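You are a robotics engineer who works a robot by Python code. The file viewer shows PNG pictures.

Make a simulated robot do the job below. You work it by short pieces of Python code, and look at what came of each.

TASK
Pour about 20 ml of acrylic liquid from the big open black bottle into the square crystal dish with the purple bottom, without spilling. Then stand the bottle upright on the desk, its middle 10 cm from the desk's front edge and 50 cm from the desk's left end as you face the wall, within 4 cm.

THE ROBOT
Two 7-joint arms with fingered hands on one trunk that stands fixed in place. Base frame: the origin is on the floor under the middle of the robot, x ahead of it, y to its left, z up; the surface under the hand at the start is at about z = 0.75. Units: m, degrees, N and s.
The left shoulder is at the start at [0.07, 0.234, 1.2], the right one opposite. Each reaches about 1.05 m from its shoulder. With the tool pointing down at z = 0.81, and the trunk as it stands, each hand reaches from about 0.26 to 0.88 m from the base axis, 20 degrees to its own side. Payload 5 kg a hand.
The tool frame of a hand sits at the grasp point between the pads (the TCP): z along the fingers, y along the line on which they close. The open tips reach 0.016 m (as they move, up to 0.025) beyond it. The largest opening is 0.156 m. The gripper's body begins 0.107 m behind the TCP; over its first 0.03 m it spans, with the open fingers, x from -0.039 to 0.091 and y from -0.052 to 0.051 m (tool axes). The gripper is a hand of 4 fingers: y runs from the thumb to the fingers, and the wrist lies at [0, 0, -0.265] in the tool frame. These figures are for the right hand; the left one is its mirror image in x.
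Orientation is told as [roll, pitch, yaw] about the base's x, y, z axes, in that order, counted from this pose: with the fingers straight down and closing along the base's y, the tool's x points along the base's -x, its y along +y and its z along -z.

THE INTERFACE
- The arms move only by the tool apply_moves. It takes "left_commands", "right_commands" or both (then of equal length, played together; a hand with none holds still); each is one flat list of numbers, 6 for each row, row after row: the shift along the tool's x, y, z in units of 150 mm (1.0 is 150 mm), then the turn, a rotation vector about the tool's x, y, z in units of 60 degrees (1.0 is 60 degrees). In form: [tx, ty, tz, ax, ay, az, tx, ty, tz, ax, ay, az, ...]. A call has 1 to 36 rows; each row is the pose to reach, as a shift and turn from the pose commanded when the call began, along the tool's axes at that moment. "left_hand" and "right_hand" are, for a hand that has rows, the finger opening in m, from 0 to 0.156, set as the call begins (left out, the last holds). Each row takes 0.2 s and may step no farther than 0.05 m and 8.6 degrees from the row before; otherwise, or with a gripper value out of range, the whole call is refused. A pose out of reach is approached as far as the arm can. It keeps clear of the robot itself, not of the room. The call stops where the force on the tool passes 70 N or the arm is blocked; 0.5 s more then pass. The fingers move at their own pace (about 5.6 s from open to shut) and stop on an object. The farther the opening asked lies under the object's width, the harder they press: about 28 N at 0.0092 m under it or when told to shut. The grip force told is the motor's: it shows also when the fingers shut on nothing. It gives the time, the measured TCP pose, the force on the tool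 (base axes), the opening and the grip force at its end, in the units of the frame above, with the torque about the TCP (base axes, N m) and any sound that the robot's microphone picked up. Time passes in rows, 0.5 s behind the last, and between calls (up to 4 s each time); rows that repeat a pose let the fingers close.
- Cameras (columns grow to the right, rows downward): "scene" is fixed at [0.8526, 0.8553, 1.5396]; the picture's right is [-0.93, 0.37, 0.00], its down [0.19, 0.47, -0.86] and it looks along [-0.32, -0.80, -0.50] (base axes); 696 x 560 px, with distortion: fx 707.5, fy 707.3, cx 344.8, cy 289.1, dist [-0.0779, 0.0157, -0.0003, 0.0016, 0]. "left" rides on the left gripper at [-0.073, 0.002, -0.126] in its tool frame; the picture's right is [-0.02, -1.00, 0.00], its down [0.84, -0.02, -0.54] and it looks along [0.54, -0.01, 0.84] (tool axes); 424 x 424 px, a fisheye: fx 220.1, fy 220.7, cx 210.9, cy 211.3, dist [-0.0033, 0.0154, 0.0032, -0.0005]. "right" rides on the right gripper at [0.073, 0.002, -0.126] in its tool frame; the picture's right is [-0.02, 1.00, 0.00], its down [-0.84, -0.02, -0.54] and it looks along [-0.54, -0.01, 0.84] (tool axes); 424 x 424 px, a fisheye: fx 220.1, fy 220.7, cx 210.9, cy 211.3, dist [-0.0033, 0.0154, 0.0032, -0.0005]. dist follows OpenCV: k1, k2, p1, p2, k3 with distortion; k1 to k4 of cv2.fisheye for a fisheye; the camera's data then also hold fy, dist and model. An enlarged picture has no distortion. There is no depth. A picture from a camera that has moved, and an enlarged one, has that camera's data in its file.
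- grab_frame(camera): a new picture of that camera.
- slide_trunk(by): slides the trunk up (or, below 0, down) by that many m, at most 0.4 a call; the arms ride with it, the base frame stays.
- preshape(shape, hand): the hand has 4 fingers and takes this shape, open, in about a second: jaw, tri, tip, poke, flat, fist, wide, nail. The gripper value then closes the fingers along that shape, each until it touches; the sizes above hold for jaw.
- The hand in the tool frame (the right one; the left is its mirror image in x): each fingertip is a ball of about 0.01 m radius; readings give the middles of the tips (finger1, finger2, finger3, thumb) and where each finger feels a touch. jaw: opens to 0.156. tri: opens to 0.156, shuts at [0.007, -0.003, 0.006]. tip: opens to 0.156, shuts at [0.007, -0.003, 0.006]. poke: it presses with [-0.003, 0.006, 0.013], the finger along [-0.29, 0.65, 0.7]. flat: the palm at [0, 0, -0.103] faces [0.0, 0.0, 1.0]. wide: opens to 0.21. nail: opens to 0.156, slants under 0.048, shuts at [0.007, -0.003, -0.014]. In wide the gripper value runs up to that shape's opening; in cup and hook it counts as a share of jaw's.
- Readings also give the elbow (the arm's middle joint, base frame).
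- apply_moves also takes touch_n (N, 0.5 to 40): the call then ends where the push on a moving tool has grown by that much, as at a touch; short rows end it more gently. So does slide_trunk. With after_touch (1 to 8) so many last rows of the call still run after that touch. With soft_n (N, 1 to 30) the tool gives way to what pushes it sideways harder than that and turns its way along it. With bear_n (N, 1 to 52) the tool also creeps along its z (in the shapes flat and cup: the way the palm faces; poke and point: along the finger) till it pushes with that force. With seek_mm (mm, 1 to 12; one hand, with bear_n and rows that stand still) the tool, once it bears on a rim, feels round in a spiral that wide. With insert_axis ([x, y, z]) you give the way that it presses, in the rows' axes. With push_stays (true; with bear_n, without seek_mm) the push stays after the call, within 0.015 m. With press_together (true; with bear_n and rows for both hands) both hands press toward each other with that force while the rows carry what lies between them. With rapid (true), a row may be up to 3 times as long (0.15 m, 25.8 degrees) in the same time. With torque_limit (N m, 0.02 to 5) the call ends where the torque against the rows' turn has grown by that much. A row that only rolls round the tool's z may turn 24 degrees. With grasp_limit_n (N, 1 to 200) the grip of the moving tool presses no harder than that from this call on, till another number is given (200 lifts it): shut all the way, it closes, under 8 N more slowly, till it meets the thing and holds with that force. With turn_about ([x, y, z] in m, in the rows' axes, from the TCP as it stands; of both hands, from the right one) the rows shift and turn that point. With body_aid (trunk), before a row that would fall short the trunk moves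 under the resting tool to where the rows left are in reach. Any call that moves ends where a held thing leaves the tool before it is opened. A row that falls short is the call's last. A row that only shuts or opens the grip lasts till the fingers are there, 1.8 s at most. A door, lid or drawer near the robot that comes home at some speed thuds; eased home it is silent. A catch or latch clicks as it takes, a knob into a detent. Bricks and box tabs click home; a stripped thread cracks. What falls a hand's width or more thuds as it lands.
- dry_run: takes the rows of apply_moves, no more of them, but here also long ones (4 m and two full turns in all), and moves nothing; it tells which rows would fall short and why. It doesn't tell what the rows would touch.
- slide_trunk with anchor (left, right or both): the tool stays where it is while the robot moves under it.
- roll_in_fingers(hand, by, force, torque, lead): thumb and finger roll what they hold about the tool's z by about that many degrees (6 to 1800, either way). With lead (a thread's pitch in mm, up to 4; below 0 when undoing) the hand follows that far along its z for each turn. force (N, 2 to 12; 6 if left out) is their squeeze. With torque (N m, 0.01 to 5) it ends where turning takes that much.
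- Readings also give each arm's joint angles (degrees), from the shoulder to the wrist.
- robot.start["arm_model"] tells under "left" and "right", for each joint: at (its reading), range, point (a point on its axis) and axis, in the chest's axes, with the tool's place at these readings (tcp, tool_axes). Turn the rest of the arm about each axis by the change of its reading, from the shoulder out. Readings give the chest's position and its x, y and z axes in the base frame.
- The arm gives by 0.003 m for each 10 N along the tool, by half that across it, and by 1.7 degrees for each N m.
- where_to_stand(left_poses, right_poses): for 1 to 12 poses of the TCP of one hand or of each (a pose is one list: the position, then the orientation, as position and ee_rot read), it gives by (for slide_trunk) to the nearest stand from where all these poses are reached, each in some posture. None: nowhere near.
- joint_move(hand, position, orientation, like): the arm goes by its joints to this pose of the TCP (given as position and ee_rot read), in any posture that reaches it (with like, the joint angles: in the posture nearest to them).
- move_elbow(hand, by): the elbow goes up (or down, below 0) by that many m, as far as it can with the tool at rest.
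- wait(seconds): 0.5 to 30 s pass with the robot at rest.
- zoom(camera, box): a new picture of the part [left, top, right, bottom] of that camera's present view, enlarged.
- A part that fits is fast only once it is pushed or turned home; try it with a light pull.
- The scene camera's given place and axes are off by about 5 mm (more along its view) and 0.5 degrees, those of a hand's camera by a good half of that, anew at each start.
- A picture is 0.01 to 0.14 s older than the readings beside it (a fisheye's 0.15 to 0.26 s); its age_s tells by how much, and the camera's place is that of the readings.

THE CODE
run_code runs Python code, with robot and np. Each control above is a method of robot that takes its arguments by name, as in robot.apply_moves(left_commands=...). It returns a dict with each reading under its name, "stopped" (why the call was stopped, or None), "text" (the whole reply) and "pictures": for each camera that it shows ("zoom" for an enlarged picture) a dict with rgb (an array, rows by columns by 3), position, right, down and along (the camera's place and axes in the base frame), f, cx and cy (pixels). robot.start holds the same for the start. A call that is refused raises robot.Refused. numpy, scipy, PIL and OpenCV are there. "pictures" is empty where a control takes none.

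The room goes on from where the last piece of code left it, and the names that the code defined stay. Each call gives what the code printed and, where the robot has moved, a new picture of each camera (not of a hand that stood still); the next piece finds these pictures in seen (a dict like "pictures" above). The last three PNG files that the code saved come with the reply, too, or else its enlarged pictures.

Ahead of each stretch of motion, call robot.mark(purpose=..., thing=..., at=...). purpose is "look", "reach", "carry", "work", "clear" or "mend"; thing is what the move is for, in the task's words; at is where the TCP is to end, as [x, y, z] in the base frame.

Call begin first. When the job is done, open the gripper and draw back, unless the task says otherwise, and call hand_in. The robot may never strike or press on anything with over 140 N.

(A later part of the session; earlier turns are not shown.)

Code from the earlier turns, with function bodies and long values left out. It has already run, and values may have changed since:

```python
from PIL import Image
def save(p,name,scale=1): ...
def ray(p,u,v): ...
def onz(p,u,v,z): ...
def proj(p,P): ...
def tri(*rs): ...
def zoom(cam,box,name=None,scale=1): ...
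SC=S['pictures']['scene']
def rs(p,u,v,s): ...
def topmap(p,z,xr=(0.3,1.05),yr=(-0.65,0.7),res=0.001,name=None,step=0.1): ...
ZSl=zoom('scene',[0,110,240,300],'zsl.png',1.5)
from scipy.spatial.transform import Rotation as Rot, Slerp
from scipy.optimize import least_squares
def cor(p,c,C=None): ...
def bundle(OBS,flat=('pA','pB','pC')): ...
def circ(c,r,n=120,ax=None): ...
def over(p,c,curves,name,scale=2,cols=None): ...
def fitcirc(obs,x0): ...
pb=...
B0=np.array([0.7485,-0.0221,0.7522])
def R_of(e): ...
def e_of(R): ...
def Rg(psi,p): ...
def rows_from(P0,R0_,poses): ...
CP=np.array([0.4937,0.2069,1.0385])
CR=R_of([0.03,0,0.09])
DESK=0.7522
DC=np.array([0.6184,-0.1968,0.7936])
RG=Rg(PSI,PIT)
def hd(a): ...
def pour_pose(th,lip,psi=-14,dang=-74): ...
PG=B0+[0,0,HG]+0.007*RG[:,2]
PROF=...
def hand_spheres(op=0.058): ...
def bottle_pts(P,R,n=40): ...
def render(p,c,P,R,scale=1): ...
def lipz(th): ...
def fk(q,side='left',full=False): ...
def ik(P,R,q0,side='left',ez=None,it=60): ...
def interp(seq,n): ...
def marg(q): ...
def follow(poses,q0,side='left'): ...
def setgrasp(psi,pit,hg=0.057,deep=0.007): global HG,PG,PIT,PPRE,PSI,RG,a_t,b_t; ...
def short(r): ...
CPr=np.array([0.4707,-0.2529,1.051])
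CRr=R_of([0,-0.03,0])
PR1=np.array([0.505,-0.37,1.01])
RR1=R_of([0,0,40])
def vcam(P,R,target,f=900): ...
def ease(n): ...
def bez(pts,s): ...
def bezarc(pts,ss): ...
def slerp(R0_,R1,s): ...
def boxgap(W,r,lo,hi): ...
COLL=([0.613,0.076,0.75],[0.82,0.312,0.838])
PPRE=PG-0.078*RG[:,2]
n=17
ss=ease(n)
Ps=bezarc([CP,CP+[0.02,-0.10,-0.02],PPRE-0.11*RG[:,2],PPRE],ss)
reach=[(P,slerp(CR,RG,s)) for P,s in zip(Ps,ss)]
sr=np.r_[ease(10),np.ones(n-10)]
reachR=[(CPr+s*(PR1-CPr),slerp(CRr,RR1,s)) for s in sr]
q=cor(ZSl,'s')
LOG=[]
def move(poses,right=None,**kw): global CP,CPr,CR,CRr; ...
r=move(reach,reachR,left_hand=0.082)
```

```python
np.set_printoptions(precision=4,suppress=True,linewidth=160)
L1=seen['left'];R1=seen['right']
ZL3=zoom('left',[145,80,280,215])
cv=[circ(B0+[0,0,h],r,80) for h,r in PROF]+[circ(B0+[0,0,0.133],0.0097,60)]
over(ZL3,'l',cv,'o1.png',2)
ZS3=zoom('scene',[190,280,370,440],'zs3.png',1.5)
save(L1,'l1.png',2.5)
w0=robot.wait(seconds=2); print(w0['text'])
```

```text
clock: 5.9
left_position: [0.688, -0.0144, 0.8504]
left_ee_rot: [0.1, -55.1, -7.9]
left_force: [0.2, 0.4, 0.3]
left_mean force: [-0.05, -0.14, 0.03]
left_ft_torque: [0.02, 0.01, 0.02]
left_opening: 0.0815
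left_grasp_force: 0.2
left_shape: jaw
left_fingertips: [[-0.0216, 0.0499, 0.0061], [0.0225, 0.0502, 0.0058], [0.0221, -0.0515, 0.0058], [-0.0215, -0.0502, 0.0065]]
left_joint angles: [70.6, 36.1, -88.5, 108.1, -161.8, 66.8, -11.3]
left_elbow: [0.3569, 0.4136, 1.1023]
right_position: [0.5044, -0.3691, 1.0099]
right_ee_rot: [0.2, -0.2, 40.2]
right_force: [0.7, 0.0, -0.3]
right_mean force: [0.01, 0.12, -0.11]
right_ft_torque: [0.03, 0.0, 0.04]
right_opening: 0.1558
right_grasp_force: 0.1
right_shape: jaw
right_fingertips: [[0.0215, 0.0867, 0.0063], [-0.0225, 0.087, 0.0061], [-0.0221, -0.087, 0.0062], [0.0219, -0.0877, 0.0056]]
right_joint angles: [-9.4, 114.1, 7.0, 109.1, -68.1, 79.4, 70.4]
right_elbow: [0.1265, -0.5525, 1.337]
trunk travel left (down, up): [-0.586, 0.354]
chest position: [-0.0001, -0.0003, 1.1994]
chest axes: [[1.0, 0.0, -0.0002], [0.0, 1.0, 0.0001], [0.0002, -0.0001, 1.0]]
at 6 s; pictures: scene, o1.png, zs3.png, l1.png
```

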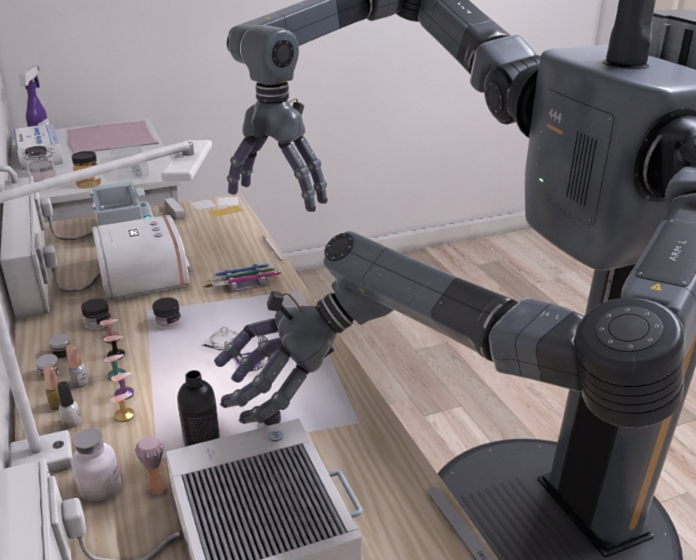

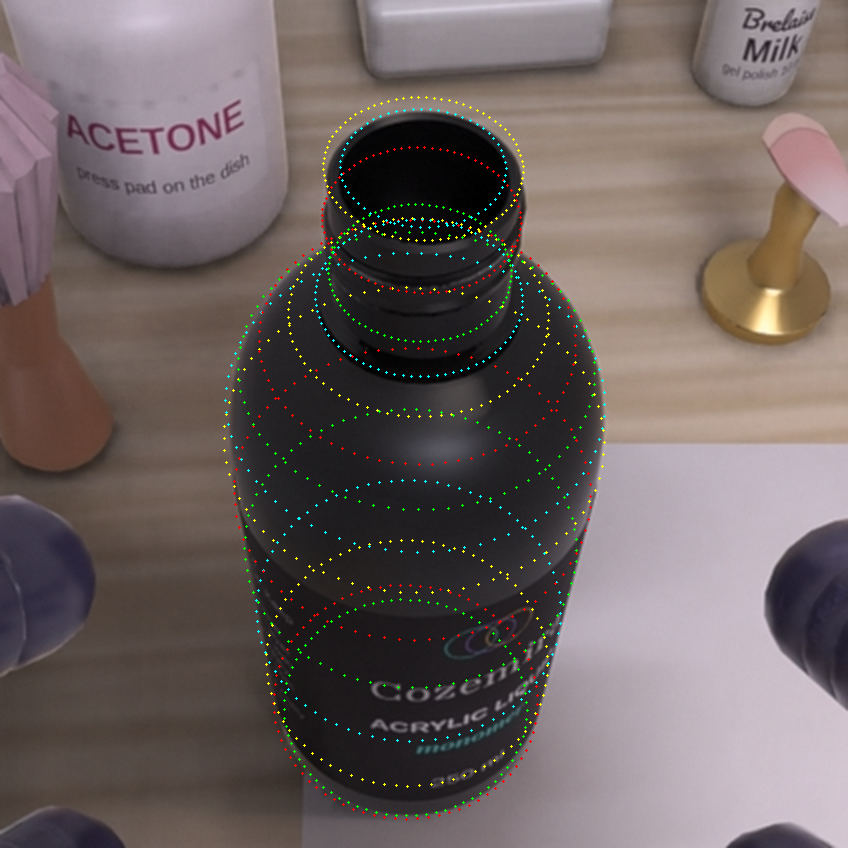

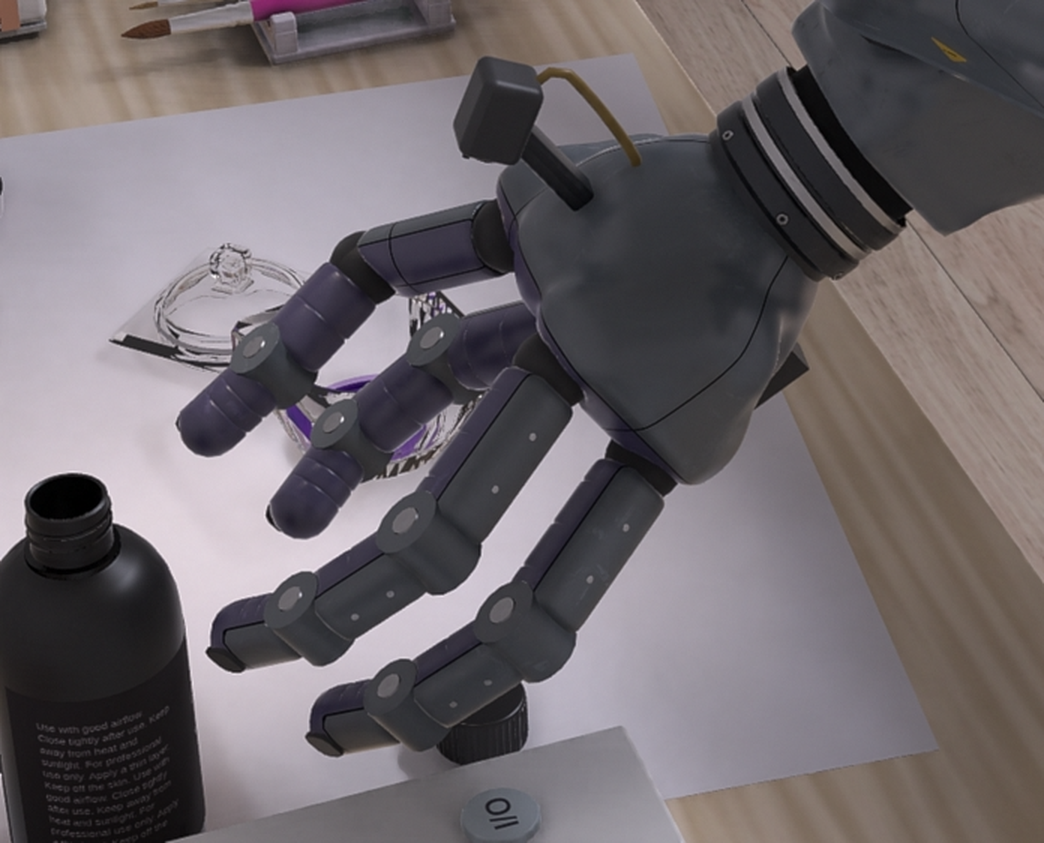

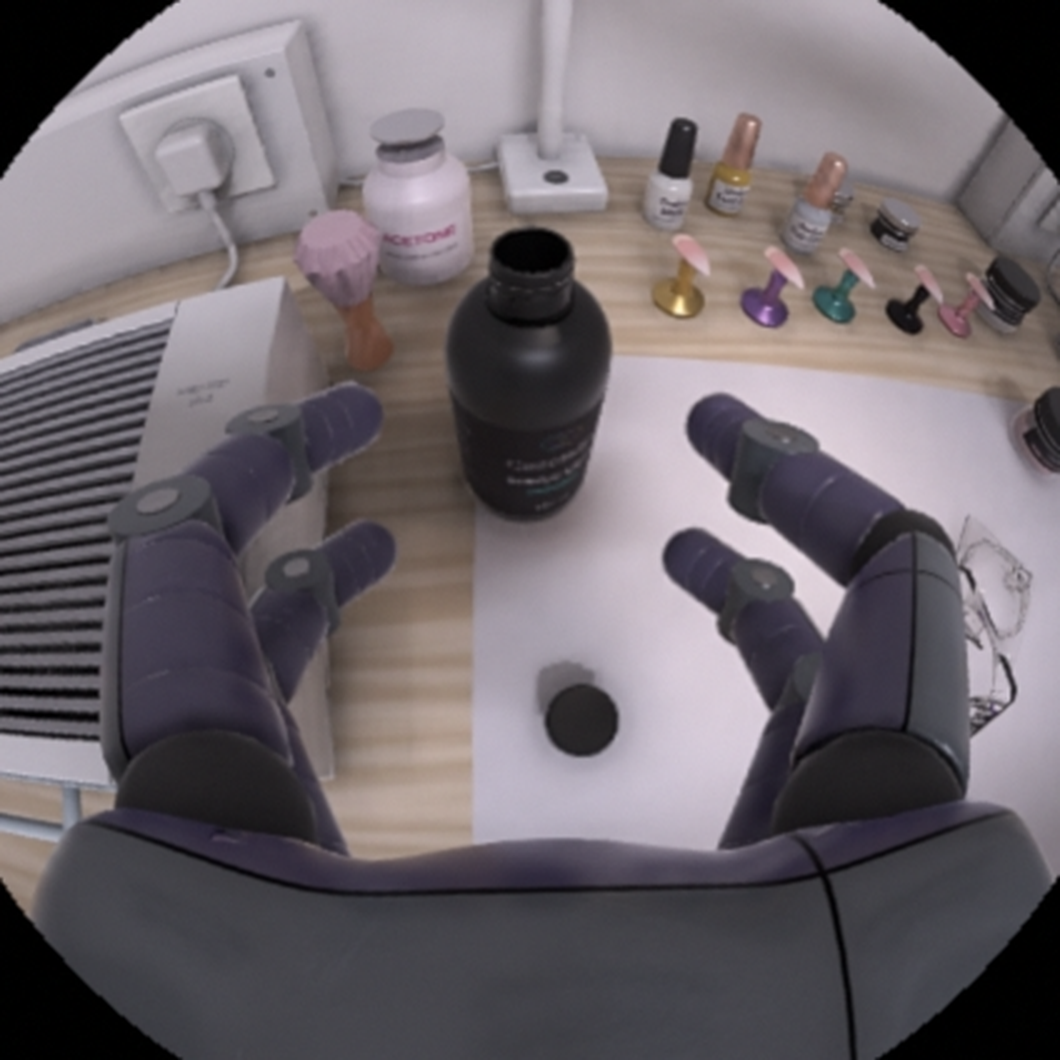

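```python
Pm=np.array(w0['left_position']);Rm=R_of(w0['left_ee_rot'])
KN=[]
for nm,a,b in [('up+ PIP',(405,520),(158,499)),('up+ DIP',(290,598),(260,415)),('lo+ DIP',(388,686),(294,567)),('up- DIP',(256,348),(783,434)),('lo- DIP',(334,424),(765,577))]:
    P,e=tri(rs(cor(ZS3,'s'),*a,1.5),rs(cor(L1,'l'),*b,2.5)); print(nm,Rm.T@(P-Pm),e)
tips=[Pm+Rm@np.array(t) for t in w0['left_fingertips']]
over(ZS3,'s',[circ(t,0.01,60,t-SC['position']) for t in tips],'o1.png',1.5)
over(L1,'l',[circ(t,0.01,60,t-L1['position']) for t in tips],'o2.png',2.5);
```

```text
up+ PIP [-0.0323  0.0649 -0.0576] [0.0005491519172124418, 0.0005491519172121987]
up+ DIP [-0.0317  0.0623 -0.0177] [0.00012850049066992115, 0.00012850049067007066]
lo+ DIP [ 0.0119  0.0626 -0.0175] [0.0004889330217411008, 0.0004889330217410923]
up- DIP [-0.0318 -0.0558 -0.0219] [0.0004955102605778001, 0.0004955102605781808]
lo- DIP [ 0.0112 -0.0637 -0.0185] [3.621548965810522e-05, 3.621548965793516e-05]
at 6 s; pictures: o1.png, o2.png
```

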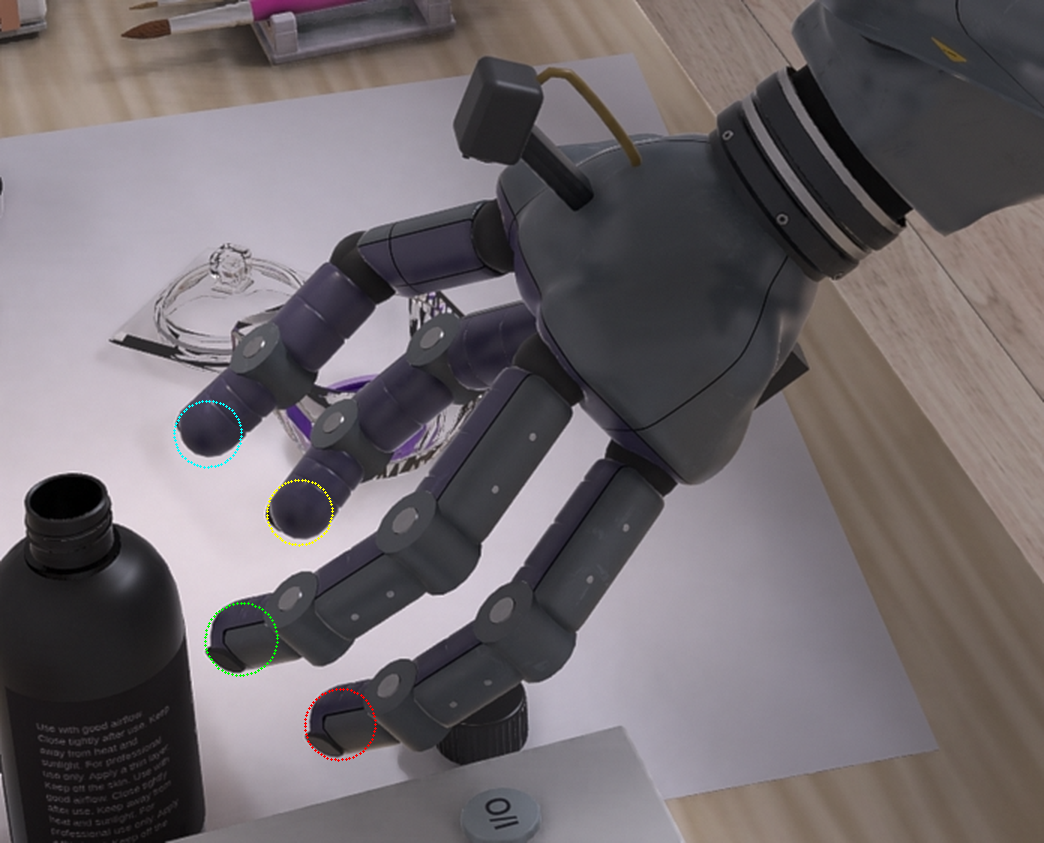

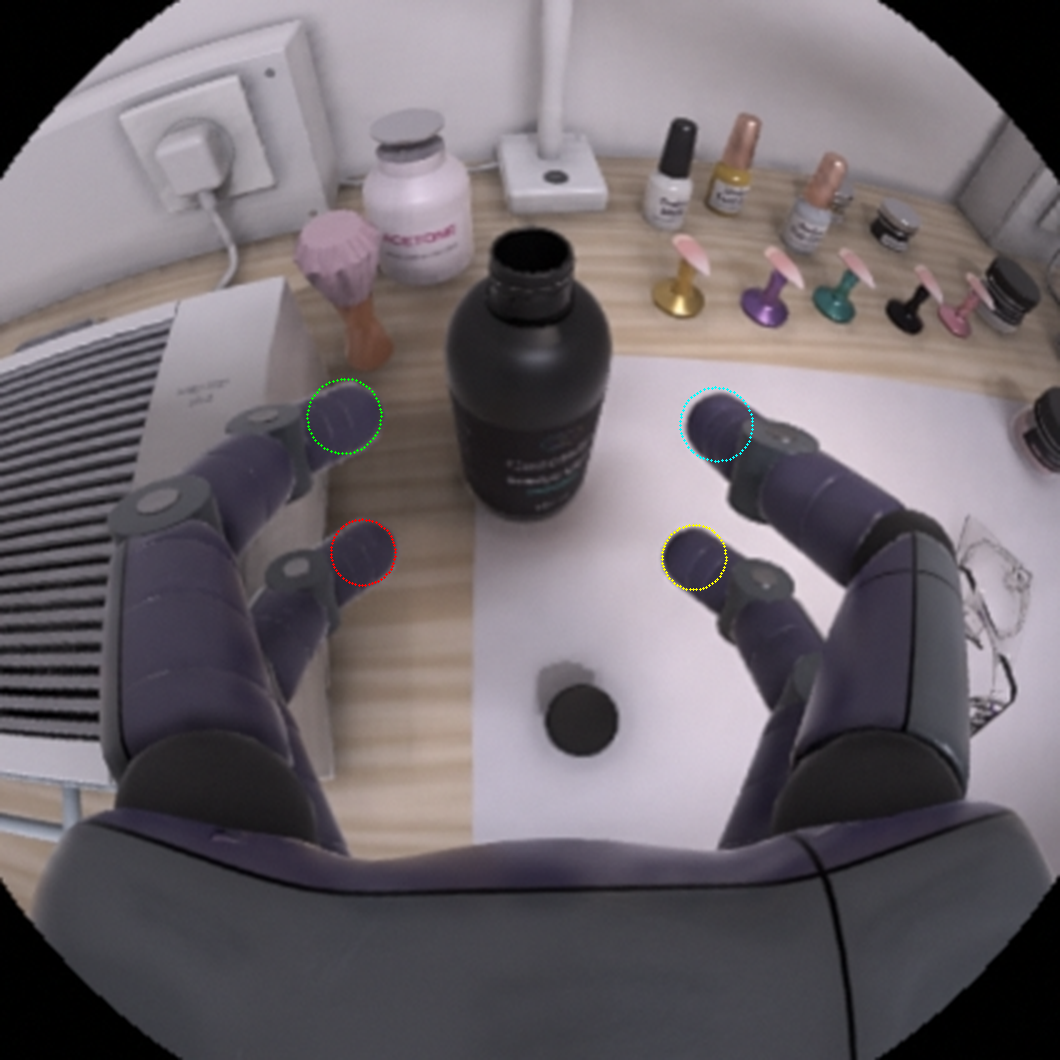

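```python
CP=np.array([0.6881,-0.0143,0.8505])
B0=np.array([0.7478,-0.0221,0.7522]); HB=0.1322
setgrasp(-8,35,hg=0.058,deep=-0.005)
appr=[(CP+s*(PG-CP),RG) for s in ease(7)]
dr=robot.dry_run(left_commands=rows_from(CP,CR,appr+[(PG+[0,0,0.05],RG)])); print(PG,short(dr))
if 'every row is in reach' in dr['text']:
    robot.mark(purpose='reach',thing='big open black bottle',at=[float(v) for v in PG])
    r=move(appr); print(r['stopped'],r['left_position'],r['left_ee_rot'],r['left_force'])
    if r['stopped'] is None and np.linalg.norm(np.array(r['left_position'])-PG)<0.003 and np.linalg.norm(r['left_force'])<2.5:
        r=move([(PG,RG)],left_hand=0.0,grasp_limit_n=14)
    print(r['text'])
```

```text
[ 0.7437 -0.0215  0.8131] every row is in reach
None [0.744, -0.02, 0.8149] [0.1, -55.1, -7.9] [0.5, -0.5, 0.0]
clock: 9.8
left_position: [0.7441, -0.0203, 0.8147]
left_ee_rot: [0.2, -55.0, -7.8]
left_force: [-0.8, -0.9, 0.4]
left_mean force: [-0.18, -0.28, 0.06]
left_ft_torque: [-0.02, -0.01, 0.02]
left_opening: 0.0467
left_grasp_force: 14.3
left_shape: jaw
left_fingertips: [[-0.022, 0.0329, 0.0065], [0.0218, 0.0322, 0.0058], [0.0219, -0.0321, 0.0062], [-0.0222, -0.0321, 0.0054]]
left_touch: [[-0.021, 0.0264, 0.0044], [0.021, 0.0265, 0.0069], [0.0212, -0.0258, 0.007], [-0.0201, -0.026, 0.0049]]
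left_joint angles: [69.0, 31.1, -88.6, 95.6, -162.5, 59.5, -13.2]
left_elbow: [0.3663, 0.388, 1.0842]
right_position: [0.5044, -0.3691, 1.0099]
right_ee_rot: [0.2, -0.2, 40.2]
right_force: [1.1, -0.8, -0.3]
right_mean force: [0.03, 0.01, 0.01]
right_ft_torque: [-0.02, 0.03, -0.01]
right_opening: 0.1558
right_grasp_force: 0.0
right_shape: jaw
right_fingertips: [[0.0215, 0.0867, 0.0063], [-0.0225, 0.087, 0.0061], [-0.0221, -0.087, 0.0062], [0.0219, -0.0877, 0.0056]]
right_joint angles: [-9.4, 114.1, 7.0, 109.1, -68.1, 79.4, 70.4]
right_elbow: [0.1265, -0.5525, 1.337]
left joints allow a turn about the tool's z of: [210.0, -190.0]
trunk travel left (down, up): [-0.586, 0.354]
chest position: [-0.0001, -0.0003, 1.1994]
chest axes: [[1.0, 0.0, -0.0002], [0.0, 1.0, 0.0002], [0.0002, -0.0002, 1.0]]
at 10 s; pictures: scene, left
```

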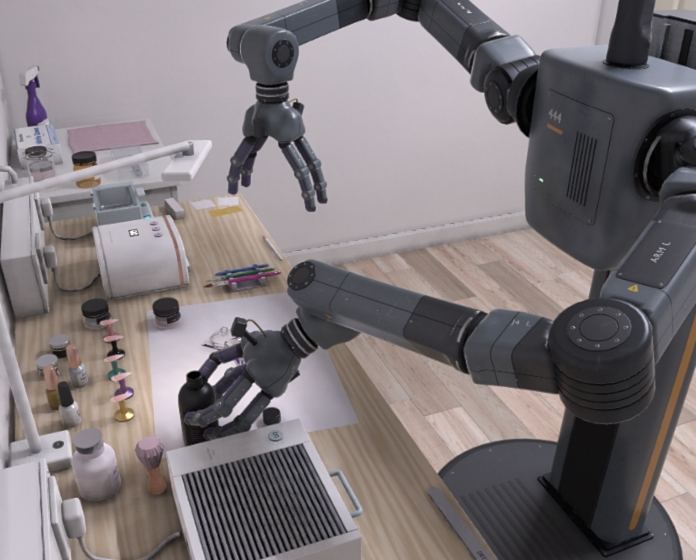

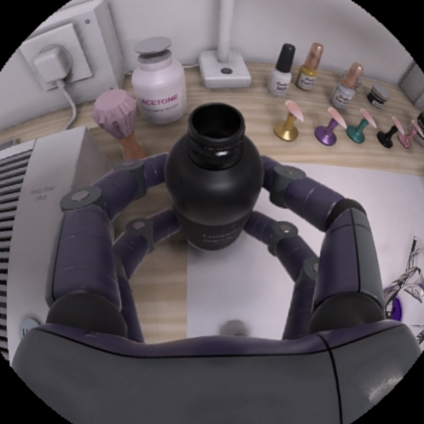

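```python
Pm=np.array(r['left_position']);Rm=R_of(r['left_ee_rot']); PG_m,RG_m=Pm,Rm
PROF=[(0,0.027),(0.003,0.0288),(0.02,0.0288),(0.04,0.0288),(0.06,0.0288),(0.075,0.0288),(0.087,0.0288),(0.095,0.0275),(0.101,0.025),(0.106,0.0217),(0.110,0.0175),(0.113,0.0137),(0.117,0.0116),(0.125,0.0122),(HB,0.0115)]
cv=[circ(B0+[0,0,h],r_,80) for h,r_ in PROF]+[circ(B0+[0,0,HB],0.0097,60)]
BOXL=[140,90,290,255]
ZL4=zoom('left',BOXL); over(ZL4,'l',cv,'o1.png',2)
ZS4=zoom('scene',[150,360,260,460]); over(ZS4,'s',cv,'o2.png',1.5)
BOXD=[207,195,279,267]
ZD0=zoom('right',BOXD); over(ZD0,'r',[circ(DC,0.03,60),circ(pb[0][:3],0.023,60)],'o3.png',2)
print(ZD0['f'])
```

```text
1229.0
at 10 s; pictures: o1.png, o2.png, o3.png
```

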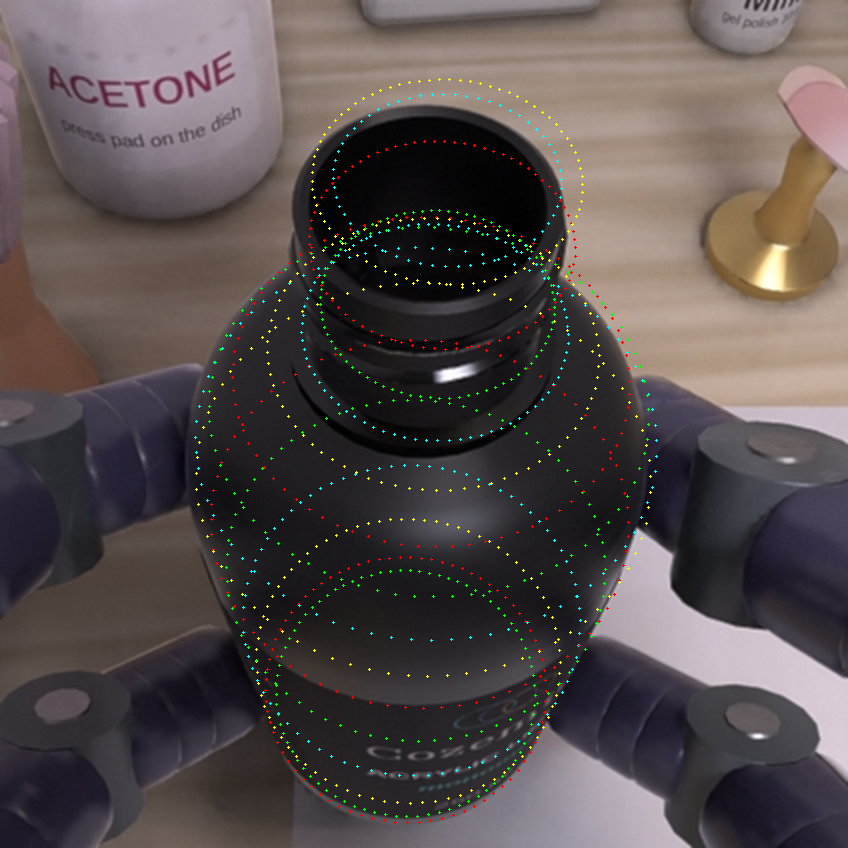

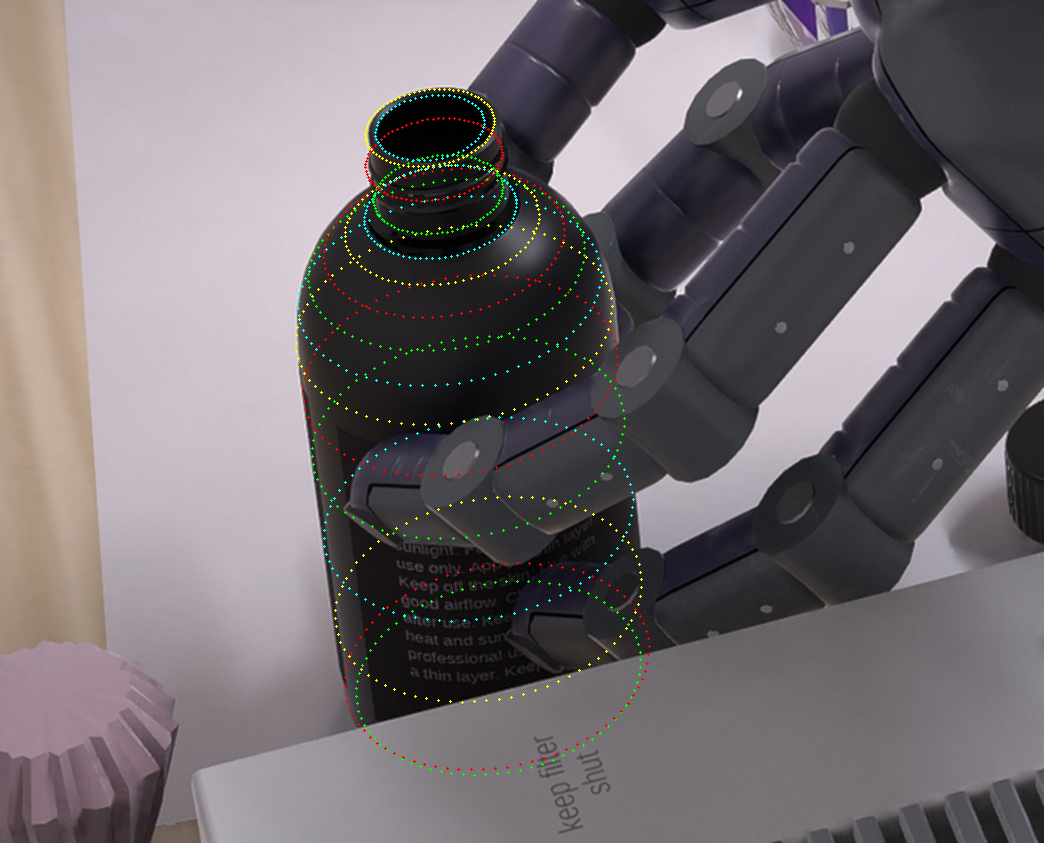

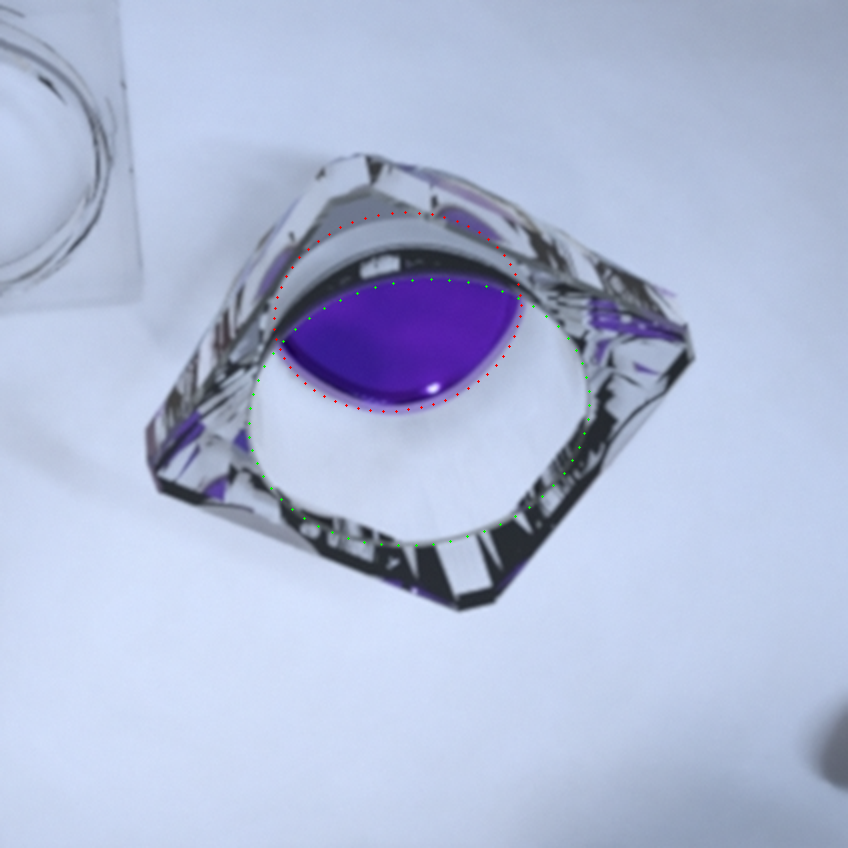

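```python
def fit_mouth(p,pts,s,Pm,Rm,a_t,x0,rad=0.0115):
    a=Rm@a_t
    def res(x):
        c=Pm+Rm@x; o_=[]
        for u,v in pts:
            o,d=rs(cor(p,'l'),u,v,s); Q=o+d*((c-o)@a)/(d@a); o_.append(np.linalg.norm(Q-c)-rad)
        return np.array(o_)*1000
    o=least_squares(res,x0); return o.x,o.fun
a_t=Rm.T@np.array([0,0,1.]); b_t=Rm.T@(B0-Pm)
m_t,f_=fit_mouth(ZL4,[(293,205),(330,137),(425,104),(520,135),(567,212),(430,313)],2,Pm,Rm,a_t,b_t+HB*a_t)
print(m_t,f_,b_t+HB*a_t,'world',Pm+Rm@m_t)
print('tri',tri(rs(cor(ZL4,'l'),429,208,2),rs(cor(ZS4,'s'),433,128,1.5)))
# capacity model
hs_=np.arange(0.00175,HB,0.0005); rin=np.interp(hs_,[0,0.003,0.087,0.095,0.101,0.106,0.110,0.113,0.115,HB],[0.026,0.0278,0.0278,0.0265,0.024,0.0205,0.016,0.0115,0.0097,0.0097])
def Vret(th,head=0.0):
    t=np.radians(th); zl=HB*np.cos(t)-0.0097*np.sin(t)+head
    x=np.clip((hs_*np.cos(t)-zl)/np.sin(t)/rin,-1,1)
    return np.sum(rin**2*(np.arccos(x)-x*np.sqrt(1-x*x)))*0.0005*1e6
print([(t,round(Vret(t),1)) for t in [1,20,30,40,45,50,55,60,65,70,72,74,76,78,80,82,84,86,88,90,95,100]])
```

```text
[-0.0574  0.0003 -0.0385] [ 0.0625 -0.0926  0.1168 -0.1347  0.0897 -0.0465] [-0.0593 -0.0012 -0.0368] world [ 0.7455 -0.0204  0.8838]
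tri (array([ 0.7466, -0.021 ,  0.8837]), [0.001195949596911039, 0.001195949596911338])
[(1, np.float64(257.6)), (20, np.float64(256.6)), (30, np.float64(256.0)), (40, np.float64(255.2)), (45, np.float64(254.1)), (50, np.float64(251.2)), (55, np.float64(246.4)), (60, np.float64(239.4)), (65, np.float64(229.1)), (70, np.float64(213.2)), (72, np.float64(204.2)), (74, np.float64(193.0)), (76, np.float64(179.4)), (78, np.float64(164.4)), (80, np.float64(148.8)), (82, np.float64(132.8)), (84, np.float64(116.7)), (86, np.float64(100.7)), (88, np.float64(84.9)), (90, np.float64(69.6)), (95, np.float64(35.1)), (100, np.float64(12.2))]
at 10 s; pictures: none, as the robot has not moved
```

```python
m_t=np.array([-0.0577,0.0,-0.038]); b_t=m_t-HB*a_t
robot.mark(purpose='carry',thing='big open black bottle',at=[float(v) for v in PG+[0,-0.005,0.03]])
lift=[(PG+s*np.array([0,0,0.03])+s*s*np.array([-0.001,-0.004,0]),RG) for s in ease(5)]
r=move(lift); print(r['stopped'],r['left_position'],r['left_opening'],r['left_force'])
ZL5=zoom('left',BOXL)
w1=robot.wait(seconds=5); print(w1['text'])
ZL6=zoom('left',BOXL)
Image.fromarray(np.hstack([ZL4['rgb'],ZL5['rgb'],ZL6['rgb']]).astype(np.uint8)).save('o1.png')
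```

```text
None [0.7424, -0.0246, 0.8442] 0.0467 [0.3, 0.2, -2.5]
clock: 16.1
left_position: [0.7423, -0.0248, 0.8438]
left_ee_rot: [0.1, -55.0, -7.9]
left_force: [-0.3, -0.6, -0.9]
left_mean force: [0.06, -0.11, -1.63]
left_ft_torque: [0.0, 0.01, -0.02]
left_opening: 0.0467
left_grasp_force: 14.3
left_shape: jaw
left_fingertips: [[-0.022, 0.0329, 0.0065], [0.0218, 0.0322, 0.0058], [0.0219, -0.0321, 0.0062], [-0.0222, -0.0321, 0.0054]]
left_touch: [[-0.0214, 0.0262, 0.004], [0.0216, 0.0266, 0.0074], [0.0205, -0.0246, 0.0071], [-0.0206, -0.0257, 0.0056]]
left_joint angles: [70.8, 31.5, -87.3, 97.5, -160.0, 61.6, -14.8]
left_elbow: [0.3702, 0.3913, 1.0971]
right_position: [0.5045, -0.3691, 1.0098]
right_ee_rot: [0.2, -0.2, 40.2]
right_force: [-0.5, 0.8, 0.1]
right_mean force: [-0.01, 0.07, -0.08]
right_ft_torque: [0.02, 0.01, 0.04]
right_opening: 0.1558
right_grasp_force: 0.0
right_shape: jaw
right_fingertips: [[0.0215, 0.0867, 0.0063], [-0.0225, 0.087, 0.0061], [-0.0221, -0.087, 0.0062], [0.0219, -0.0877, 0.0056]]
right_joint angles: [-9.4, 114.1, 7.0, 109.1, -68.1, 79.4, 70.4]
right_elbow: [0.1265, -0.5525, 1.337]
trunk travel left (down, up): [-0.586, 0.354]
chest position: [0.0001, -0.0003, 1.1994]
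chest axes: [[1.0, 0.0, -0.0003], [0.0, 1.0, 0.0002], [0.0003, -0.0002, 1.0]]
at 16 s; pictures: scene, left, o1.png
```

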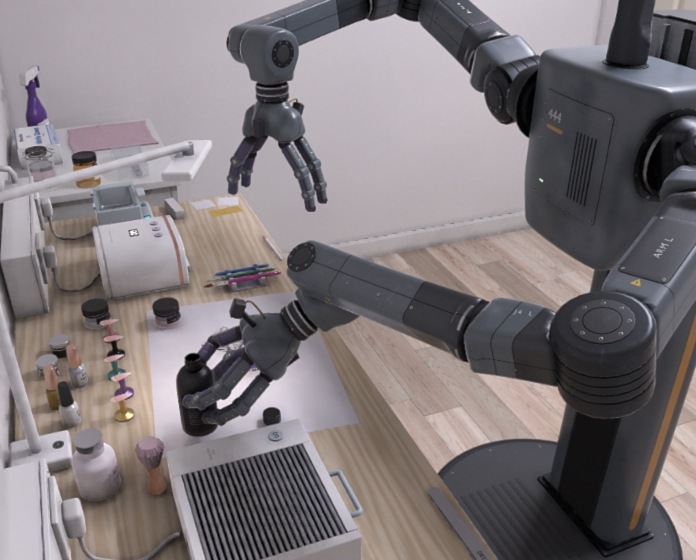

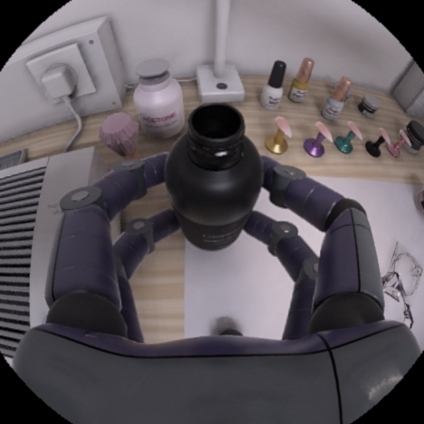

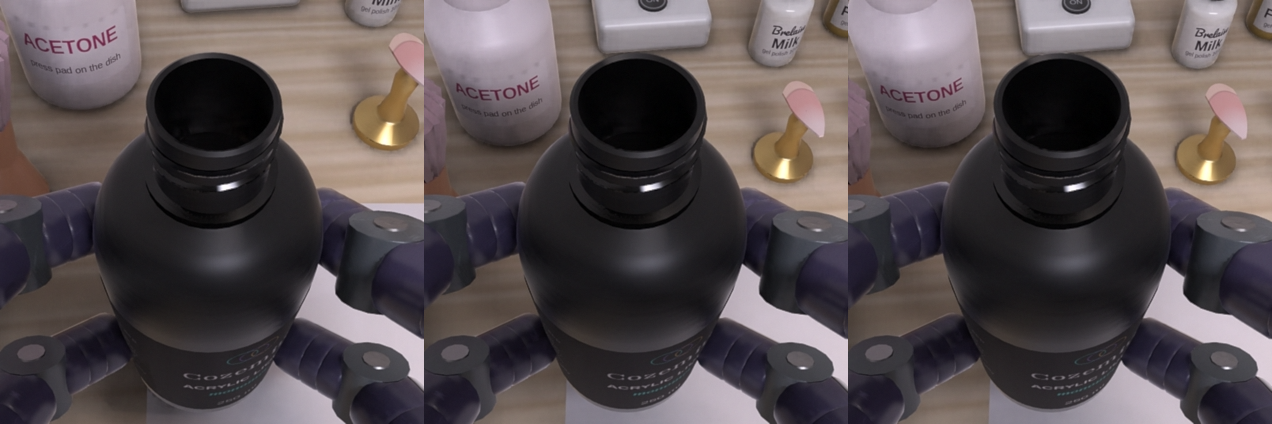

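```python
def hand_spheres(op=0.0467):
    s=[]; h=op/2+0.009
    pip=np.interp(op,[0.0467,0.082,0.156],[0.058,0.065,0.07]); dip=np.interp(op,[0.0467,0.082,0.156],[0.048,0.0625,0.088])
    for x in (-.022,.022):
        for sg in (-1,1):
            pts=np.array([[x,sg*.036,-.105],[x,sg*pip,-.056],[x,sg*dip,-.017],[x,sg*h,.006]])
            for k,(a,b) in enumerate(zip(pts[:-1],pts[1:])):
                for t in np.linspace(0,1,4): s.append((*(a+t*(b-a)),0.015 if t==0 else 0.011))
            s.append((x,sg*.032,-.122,0.022))
    s+=[(0,0,-.14,.042),(0,0,-.18,.035),(0,0,-.21,.04),(0,0,-.265,.068),(-.078,0,-.133,.02),(-.05,0,-.135,.01)]
    return np.array(s)
OFF=np.array(w1['left_position'])-CP; print('meas-cmd',OFF)
CP=CP+np.array([0,0.0008,0.001])
PPSI,DANG=-64,-120
def lipz(th): return np.interp(th,[0,60,70,76,80,85,90,100],[0.914,0.853,0.838,0.831,0.827,0.823,0.820,0.818])
def lipP(th): return np.r_[(DC-0.006*hd(DANG))[:2],lipz(th)]
def PPo(th): return pour_pose(th,lipP(th),PPSI,DANG)
RDI=Rot.from_euler('z',12,degrees=True).as_matrix()
def gaps(P,R,op=0.0467,bottle=True):
    hs=hand_spheres(op); W=P+hs[:,:3]@R.T; rr=hs[:,3]
    if bottle:
        Bp=bottle_pts(P,R); W=np.vstack([W,Bp]); rr=np.r_[rr,np.zeros(len(Bp))]
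    return dict(desk=(W[:,2]-rr).min()-DESK,coll=boxgap(W,rr,*COLL),dish=boxgap((W-DC)@RDI,rr,[-.037,-.037,-.04],[.037,.037,0]),cap=boxgap(W,rr,[0.613,-0.046,0.75],[0.643,-0.016,0.77]),handle=boxgap(W,rr,[0.583,0.16,0.75],[0.62,0.27,0.81]))
def fmt(g): return ' '.join('%s %.3f'%kv for kv in g.items())
TH0=70; PE,RE=PPo(TH0); n=22; ss=ease(n)
Ps=bezarc([CP,CP+[-0.005,-0.035,0.02],PE+[0.01,0.012,0.04],PE],ss)
carry=[(P,pour_pose(TH0*s**1.4,[0,0,0],-8+(PPSI+8)*s,DANG)[1]) for P,s in zip(Ps,ss)]
prev=CR
for P,R in carry+[PPo(t) for t in (76,80,85,90)]:
    print(P,'tilt %.1f step %.1f'%(np.degrees(np.arccos((R@a_t)[2])),np.degrees(Rot.from_matrix(prev.T@R).magnitude())),'mouth',P+R@m_t,fmt(gaps(P,R))); prev=R
print(short(robot.dry_run(left_commands=rows_from(CP,CR,carry+[PPo(t) for t in (76,80,85,90,95)]))))
```

```text
meas-cmd [-0.0004  0.0007  0.0007]
[ 0.7426 -0.0255  0.8445] tilt 0.1 step 0.4 mouth [ 0.7445 -0.026   0.9136] desk 0.029 coll 0.026 dish 0.091 cap 0.074 handle 0.134
[ 0.7421 -0.0278  0.8457] tilt 0.4 step 1.0 mouth [ 0.7438 -0.0286  0.9148] desk 0.030 coll 0.028 dish 0.090 cap 0.074 handle 0.136
[ 0.7411 -0.0315  0.8475] tilt 1.1 step 1.7 mouth [ 0.7423 -0.0331  0.9166] desk 0.032 coll 0.032 dish 0.089 cap 0.074 handle 0.139
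[ 0.7392 -0.0363  0.8496] tilt 2.3 step 2.4 mouth [ 0.7397 -0.0392  0.9187] desk 0.033 coll 0.036 dish 0.086 cap 0.073 handle 0.143
[ 0.7363 -0.042   0.8518] tilt 4.1 step 3.1 mouth [ 0.7357 -0.0469  0.9207] desk 0.035 coll 0.042 dish 0.083 cap 0.072 handle 0.147
[ 0.7324 -0.0485  0.8538] tilt 6.5 step 3.7 mouth [ 0.7303 -0.056   0.9224] desk 0.036 coll 0.048 dish 0.079 cap 0.070 handle 0.153
[ 0.7275 -0.0555  0.8554] tilt 9.5 step 4.4 mouth [ 0.7236 -0.0661  0.9236] desk 0.037 coll 0.056 dish 0.073 cap 0.067 handle 0.159
[ 0.7218 -0.0628  0.8567] tilt 13.0 step 4.9 mouth [ 0.7158 -0.0772  0.924 ] desk 0.037 coll 0.064 dish 0.066 cap 0.064 handle 0.166
[ 0.7155 -0.0704  0.8575] tilt 17.1 step 5.5 mouth [ 0.707  -0.089   0.9235] desk 0.037 coll 0.074 dish 0.060 cap 0.061 handle 0.172
[ 0.7086 -0.078   0.8577] tilt 21.6 step 5.9 mouth [ 0.6975 -0.1012  0.9218] desk 0.037 coll 0.084 dish 0.054 cap 0.058 handle 0.180
[ 0.7015 -0.0855  0.8573] tilt 26.5 step 6.2 mouth [ 0.6876 -0.1135  0.919 ] desk 0.036 coll 0.095 dish 0.049 cap 0.055 handle 0.189
[ 0.6942 -0.0929  0.8563] tilt 31.7 step 6.4 mouth [ 0.6775 -0.1257  0.9148] desk 0.036 coll 0.106 dish 0.045 cap 0.052 handle 0.198
[ 0.687  -0.1     0.8546] tilt 37.1 step 6.5 mouth [ 0.6676 -0.1374  0.9094] desk 0.035 coll 0.118 dish 0.042 cap 0.050 handle 0.209
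[ 0.6801 -0.1066  0.8522] tilt 42.4 step 6.5 mouth [ 0.6581 -0.1483  0.9027] desk 0.035 coll 0.125 dish 0.034 cap 0.048 handle 0.219
[ 0.6736 -0.1127  0.8491] tilt 47.7 step 6.3 mouth [ 0.6494 -0.1583  0.8949] desk 0.034 coll 0.129 dish 0.027 cap 0.046 handle 0.223
[ 0.6679 -0.118   0.8453] tilt 52.8 step 6.0 mouth [ 0.6417 -0.167   0.8863] desk 0.033 coll 0.132 dish 0.020 cap 0.045 handle 0.225
[ 0.6632 -0.1225  0.841 ] tilt 57.5 step 5.5 mouth [ 0.6353 -0.1742  0.8773] desk 0.031 coll 0.135 dish 0.013 cap 0.043 handle 0.226
[ 0.6595 -0.126   0.8365] tilt 61.6 step 4.8 mouth [ 0.6303 -0.1799  0.8684] desk 0.029 coll 0.138 dish 0.006 cap 0.042 handle 0.228
[ 0.657  -0.1285  0.8322] tilt 65.1 step 4.0 mouth [ 0.6268 -0.1839  0.8603] desk 0.028 coll 0.139 dish 0.000 cap 0.041 handle 0.229
[ 0.6555 -0.13    0.8286] tilt 67.7 step 3.1 mouth [ 0.6247 -0.1866  0.8537] desk 0.026 coll 0.141 dish -0.004 cap 0.040 handle 0.230
[ 0.6547 -0.1309  0.8262] tilt 69.4 step 1.9 mouth [ 0.6235 -0.188   0.8494] desk 0.025 coll 0.141 dish -0.007 cap 0.039 handle 0.230
[ 0.6545 -0.1312  0.8254] tilt 70.0 step 0.7 mouth [ 0.6232 -0.1885  0.8479] desk 0.024 coll 0.141 dish -0.007 cap 0.039 handle 0.230
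[ 0.655  -0.1303  0.8257] tilt 76.0 step 6.0 mouth [ 0.6227 -0.1894  0.8412] desk 0.027 coll 0.140 dish -0.005 cap 0.041 handle 0.228
[ 0.6551 -0.1302  0.8265] tilt 80.0 step 4.0 mouth [ 0.6223 -0.19    0.8373] desk 0.026 coll 0.139 dish -0.003 cap 0.043 handle 0.228
[ 0.655  -0.1304  0.8287] tilt 85.0 step 5.0 mouth [ 0.6219 -0.1908  0.8335] desk 0.025 coll 0.139 dish -0.001 cap 0.047 handle 0.228
[ 0.6546 -0.131   0.8317] tilt 90.0 step 5.0 mouth [ 0.6214 -0.1916  0.8305] desk 0.025 coll 0.140 dish 0.001 cap 0.050 handle 0.229
every row is in reach
at 16 s; pictures: scene
```

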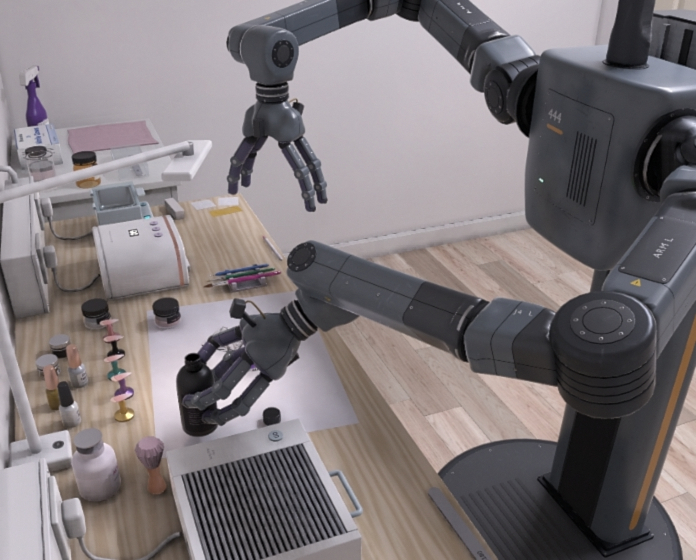

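```python
q_now=np.array(w1['left_joint angles'])
ZRw=zoom('right',[185,175,305,295])
ims=[]
for psi,dang in [(-64,-120),(-70,-115),(-75,-120),(-80,-120),(-85,-120),(-85,-128),(-75,-110),(-92,-130)]:
    hs=[]
    for th in (70,78,82,86):
        for z in np.arange(0.81,0.87,0.001):
            P,R=pour_pose(th,np.r_[(DC-0.006*hd(dang))[:2],z],psi,dang); g=gaps(P,R)
            if g['dish']>0.008 and g['desk']>0.012: break
        hs.append(round(z,3))
    sq=[(CP,CR)]+[pour_pose(th,np.r_[(DC-0.006*hd(dang))[:2],z],psi,dang) for th,z in zip((70,78,82,86,92),hs+hs[-1:])]
    o=follow(interp(sq,8),q_now)
    P,R=sq[3]
    print(psi,dang,np.array(hs),'margins',[int(marg(x[0]).min()) for x in o[7::8]],'wrist',P-0.265*R[:,2],short(robot.dry_run(left_commands=rows_from(CP,CR,sq[1:]))))
    ims.append(render(ZRw,'r',P,R))
Image.fromarray(np.vstack([np.hstack(ims[:4]),np.hstack(ims[4:])])).save('cand.png')
```

```text
-64 -120 [0.855 0.848 0.845 0.84 ] margins [24, 23, 21, 19, 16] wrist [ 0.4322 -0.1559  0.9881] every row is in reach
-70 -115 [0.851 0.841 0.836 0.83 ] margins [29, 24, 22, 19, 16] wrist [ 0.4555 -0.1794  1.0112] every row is in reach
-75 -120 [0.852 0.843 0.839 0.833] margins [31, 26, 24, 21, 18] wrist [ 0.4576 -0.1653  1.0142] every row is in reach
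-80 -120 [0.85  0.84  0.835 0.829] margins [31, 26, 24, 22, 18] wrist [ 0.4707 -0.1708  1.023 ] every row is in reach
-85 -120 [0.847 0.837 0.83  0.823] margins [31, 26, 24, 21, 18] wrist [ 0.4846 -0.177   1.0295] every row is in reach
-85 -128 [0.853 0.845 0.841 0.836] margins [33, 29, 27, 24, 21] wrist [ 0.4683 -0.146   1.0215] every row is in reach
-75 -110 [0.844 0.829 0.826 0.823] margins [28, 23, 20, 18, 14] wrist [ 0.4832 -0.2005  1.0255] every row is in reach
-92 -130 [0.851 0.843 0.839 0.834] margins [34, 30, 28, 25, 22] wrist [ 0.4824 -0.1488  1.0318] every row is in reach
at 16 s; pictures: scene, cand.png
```

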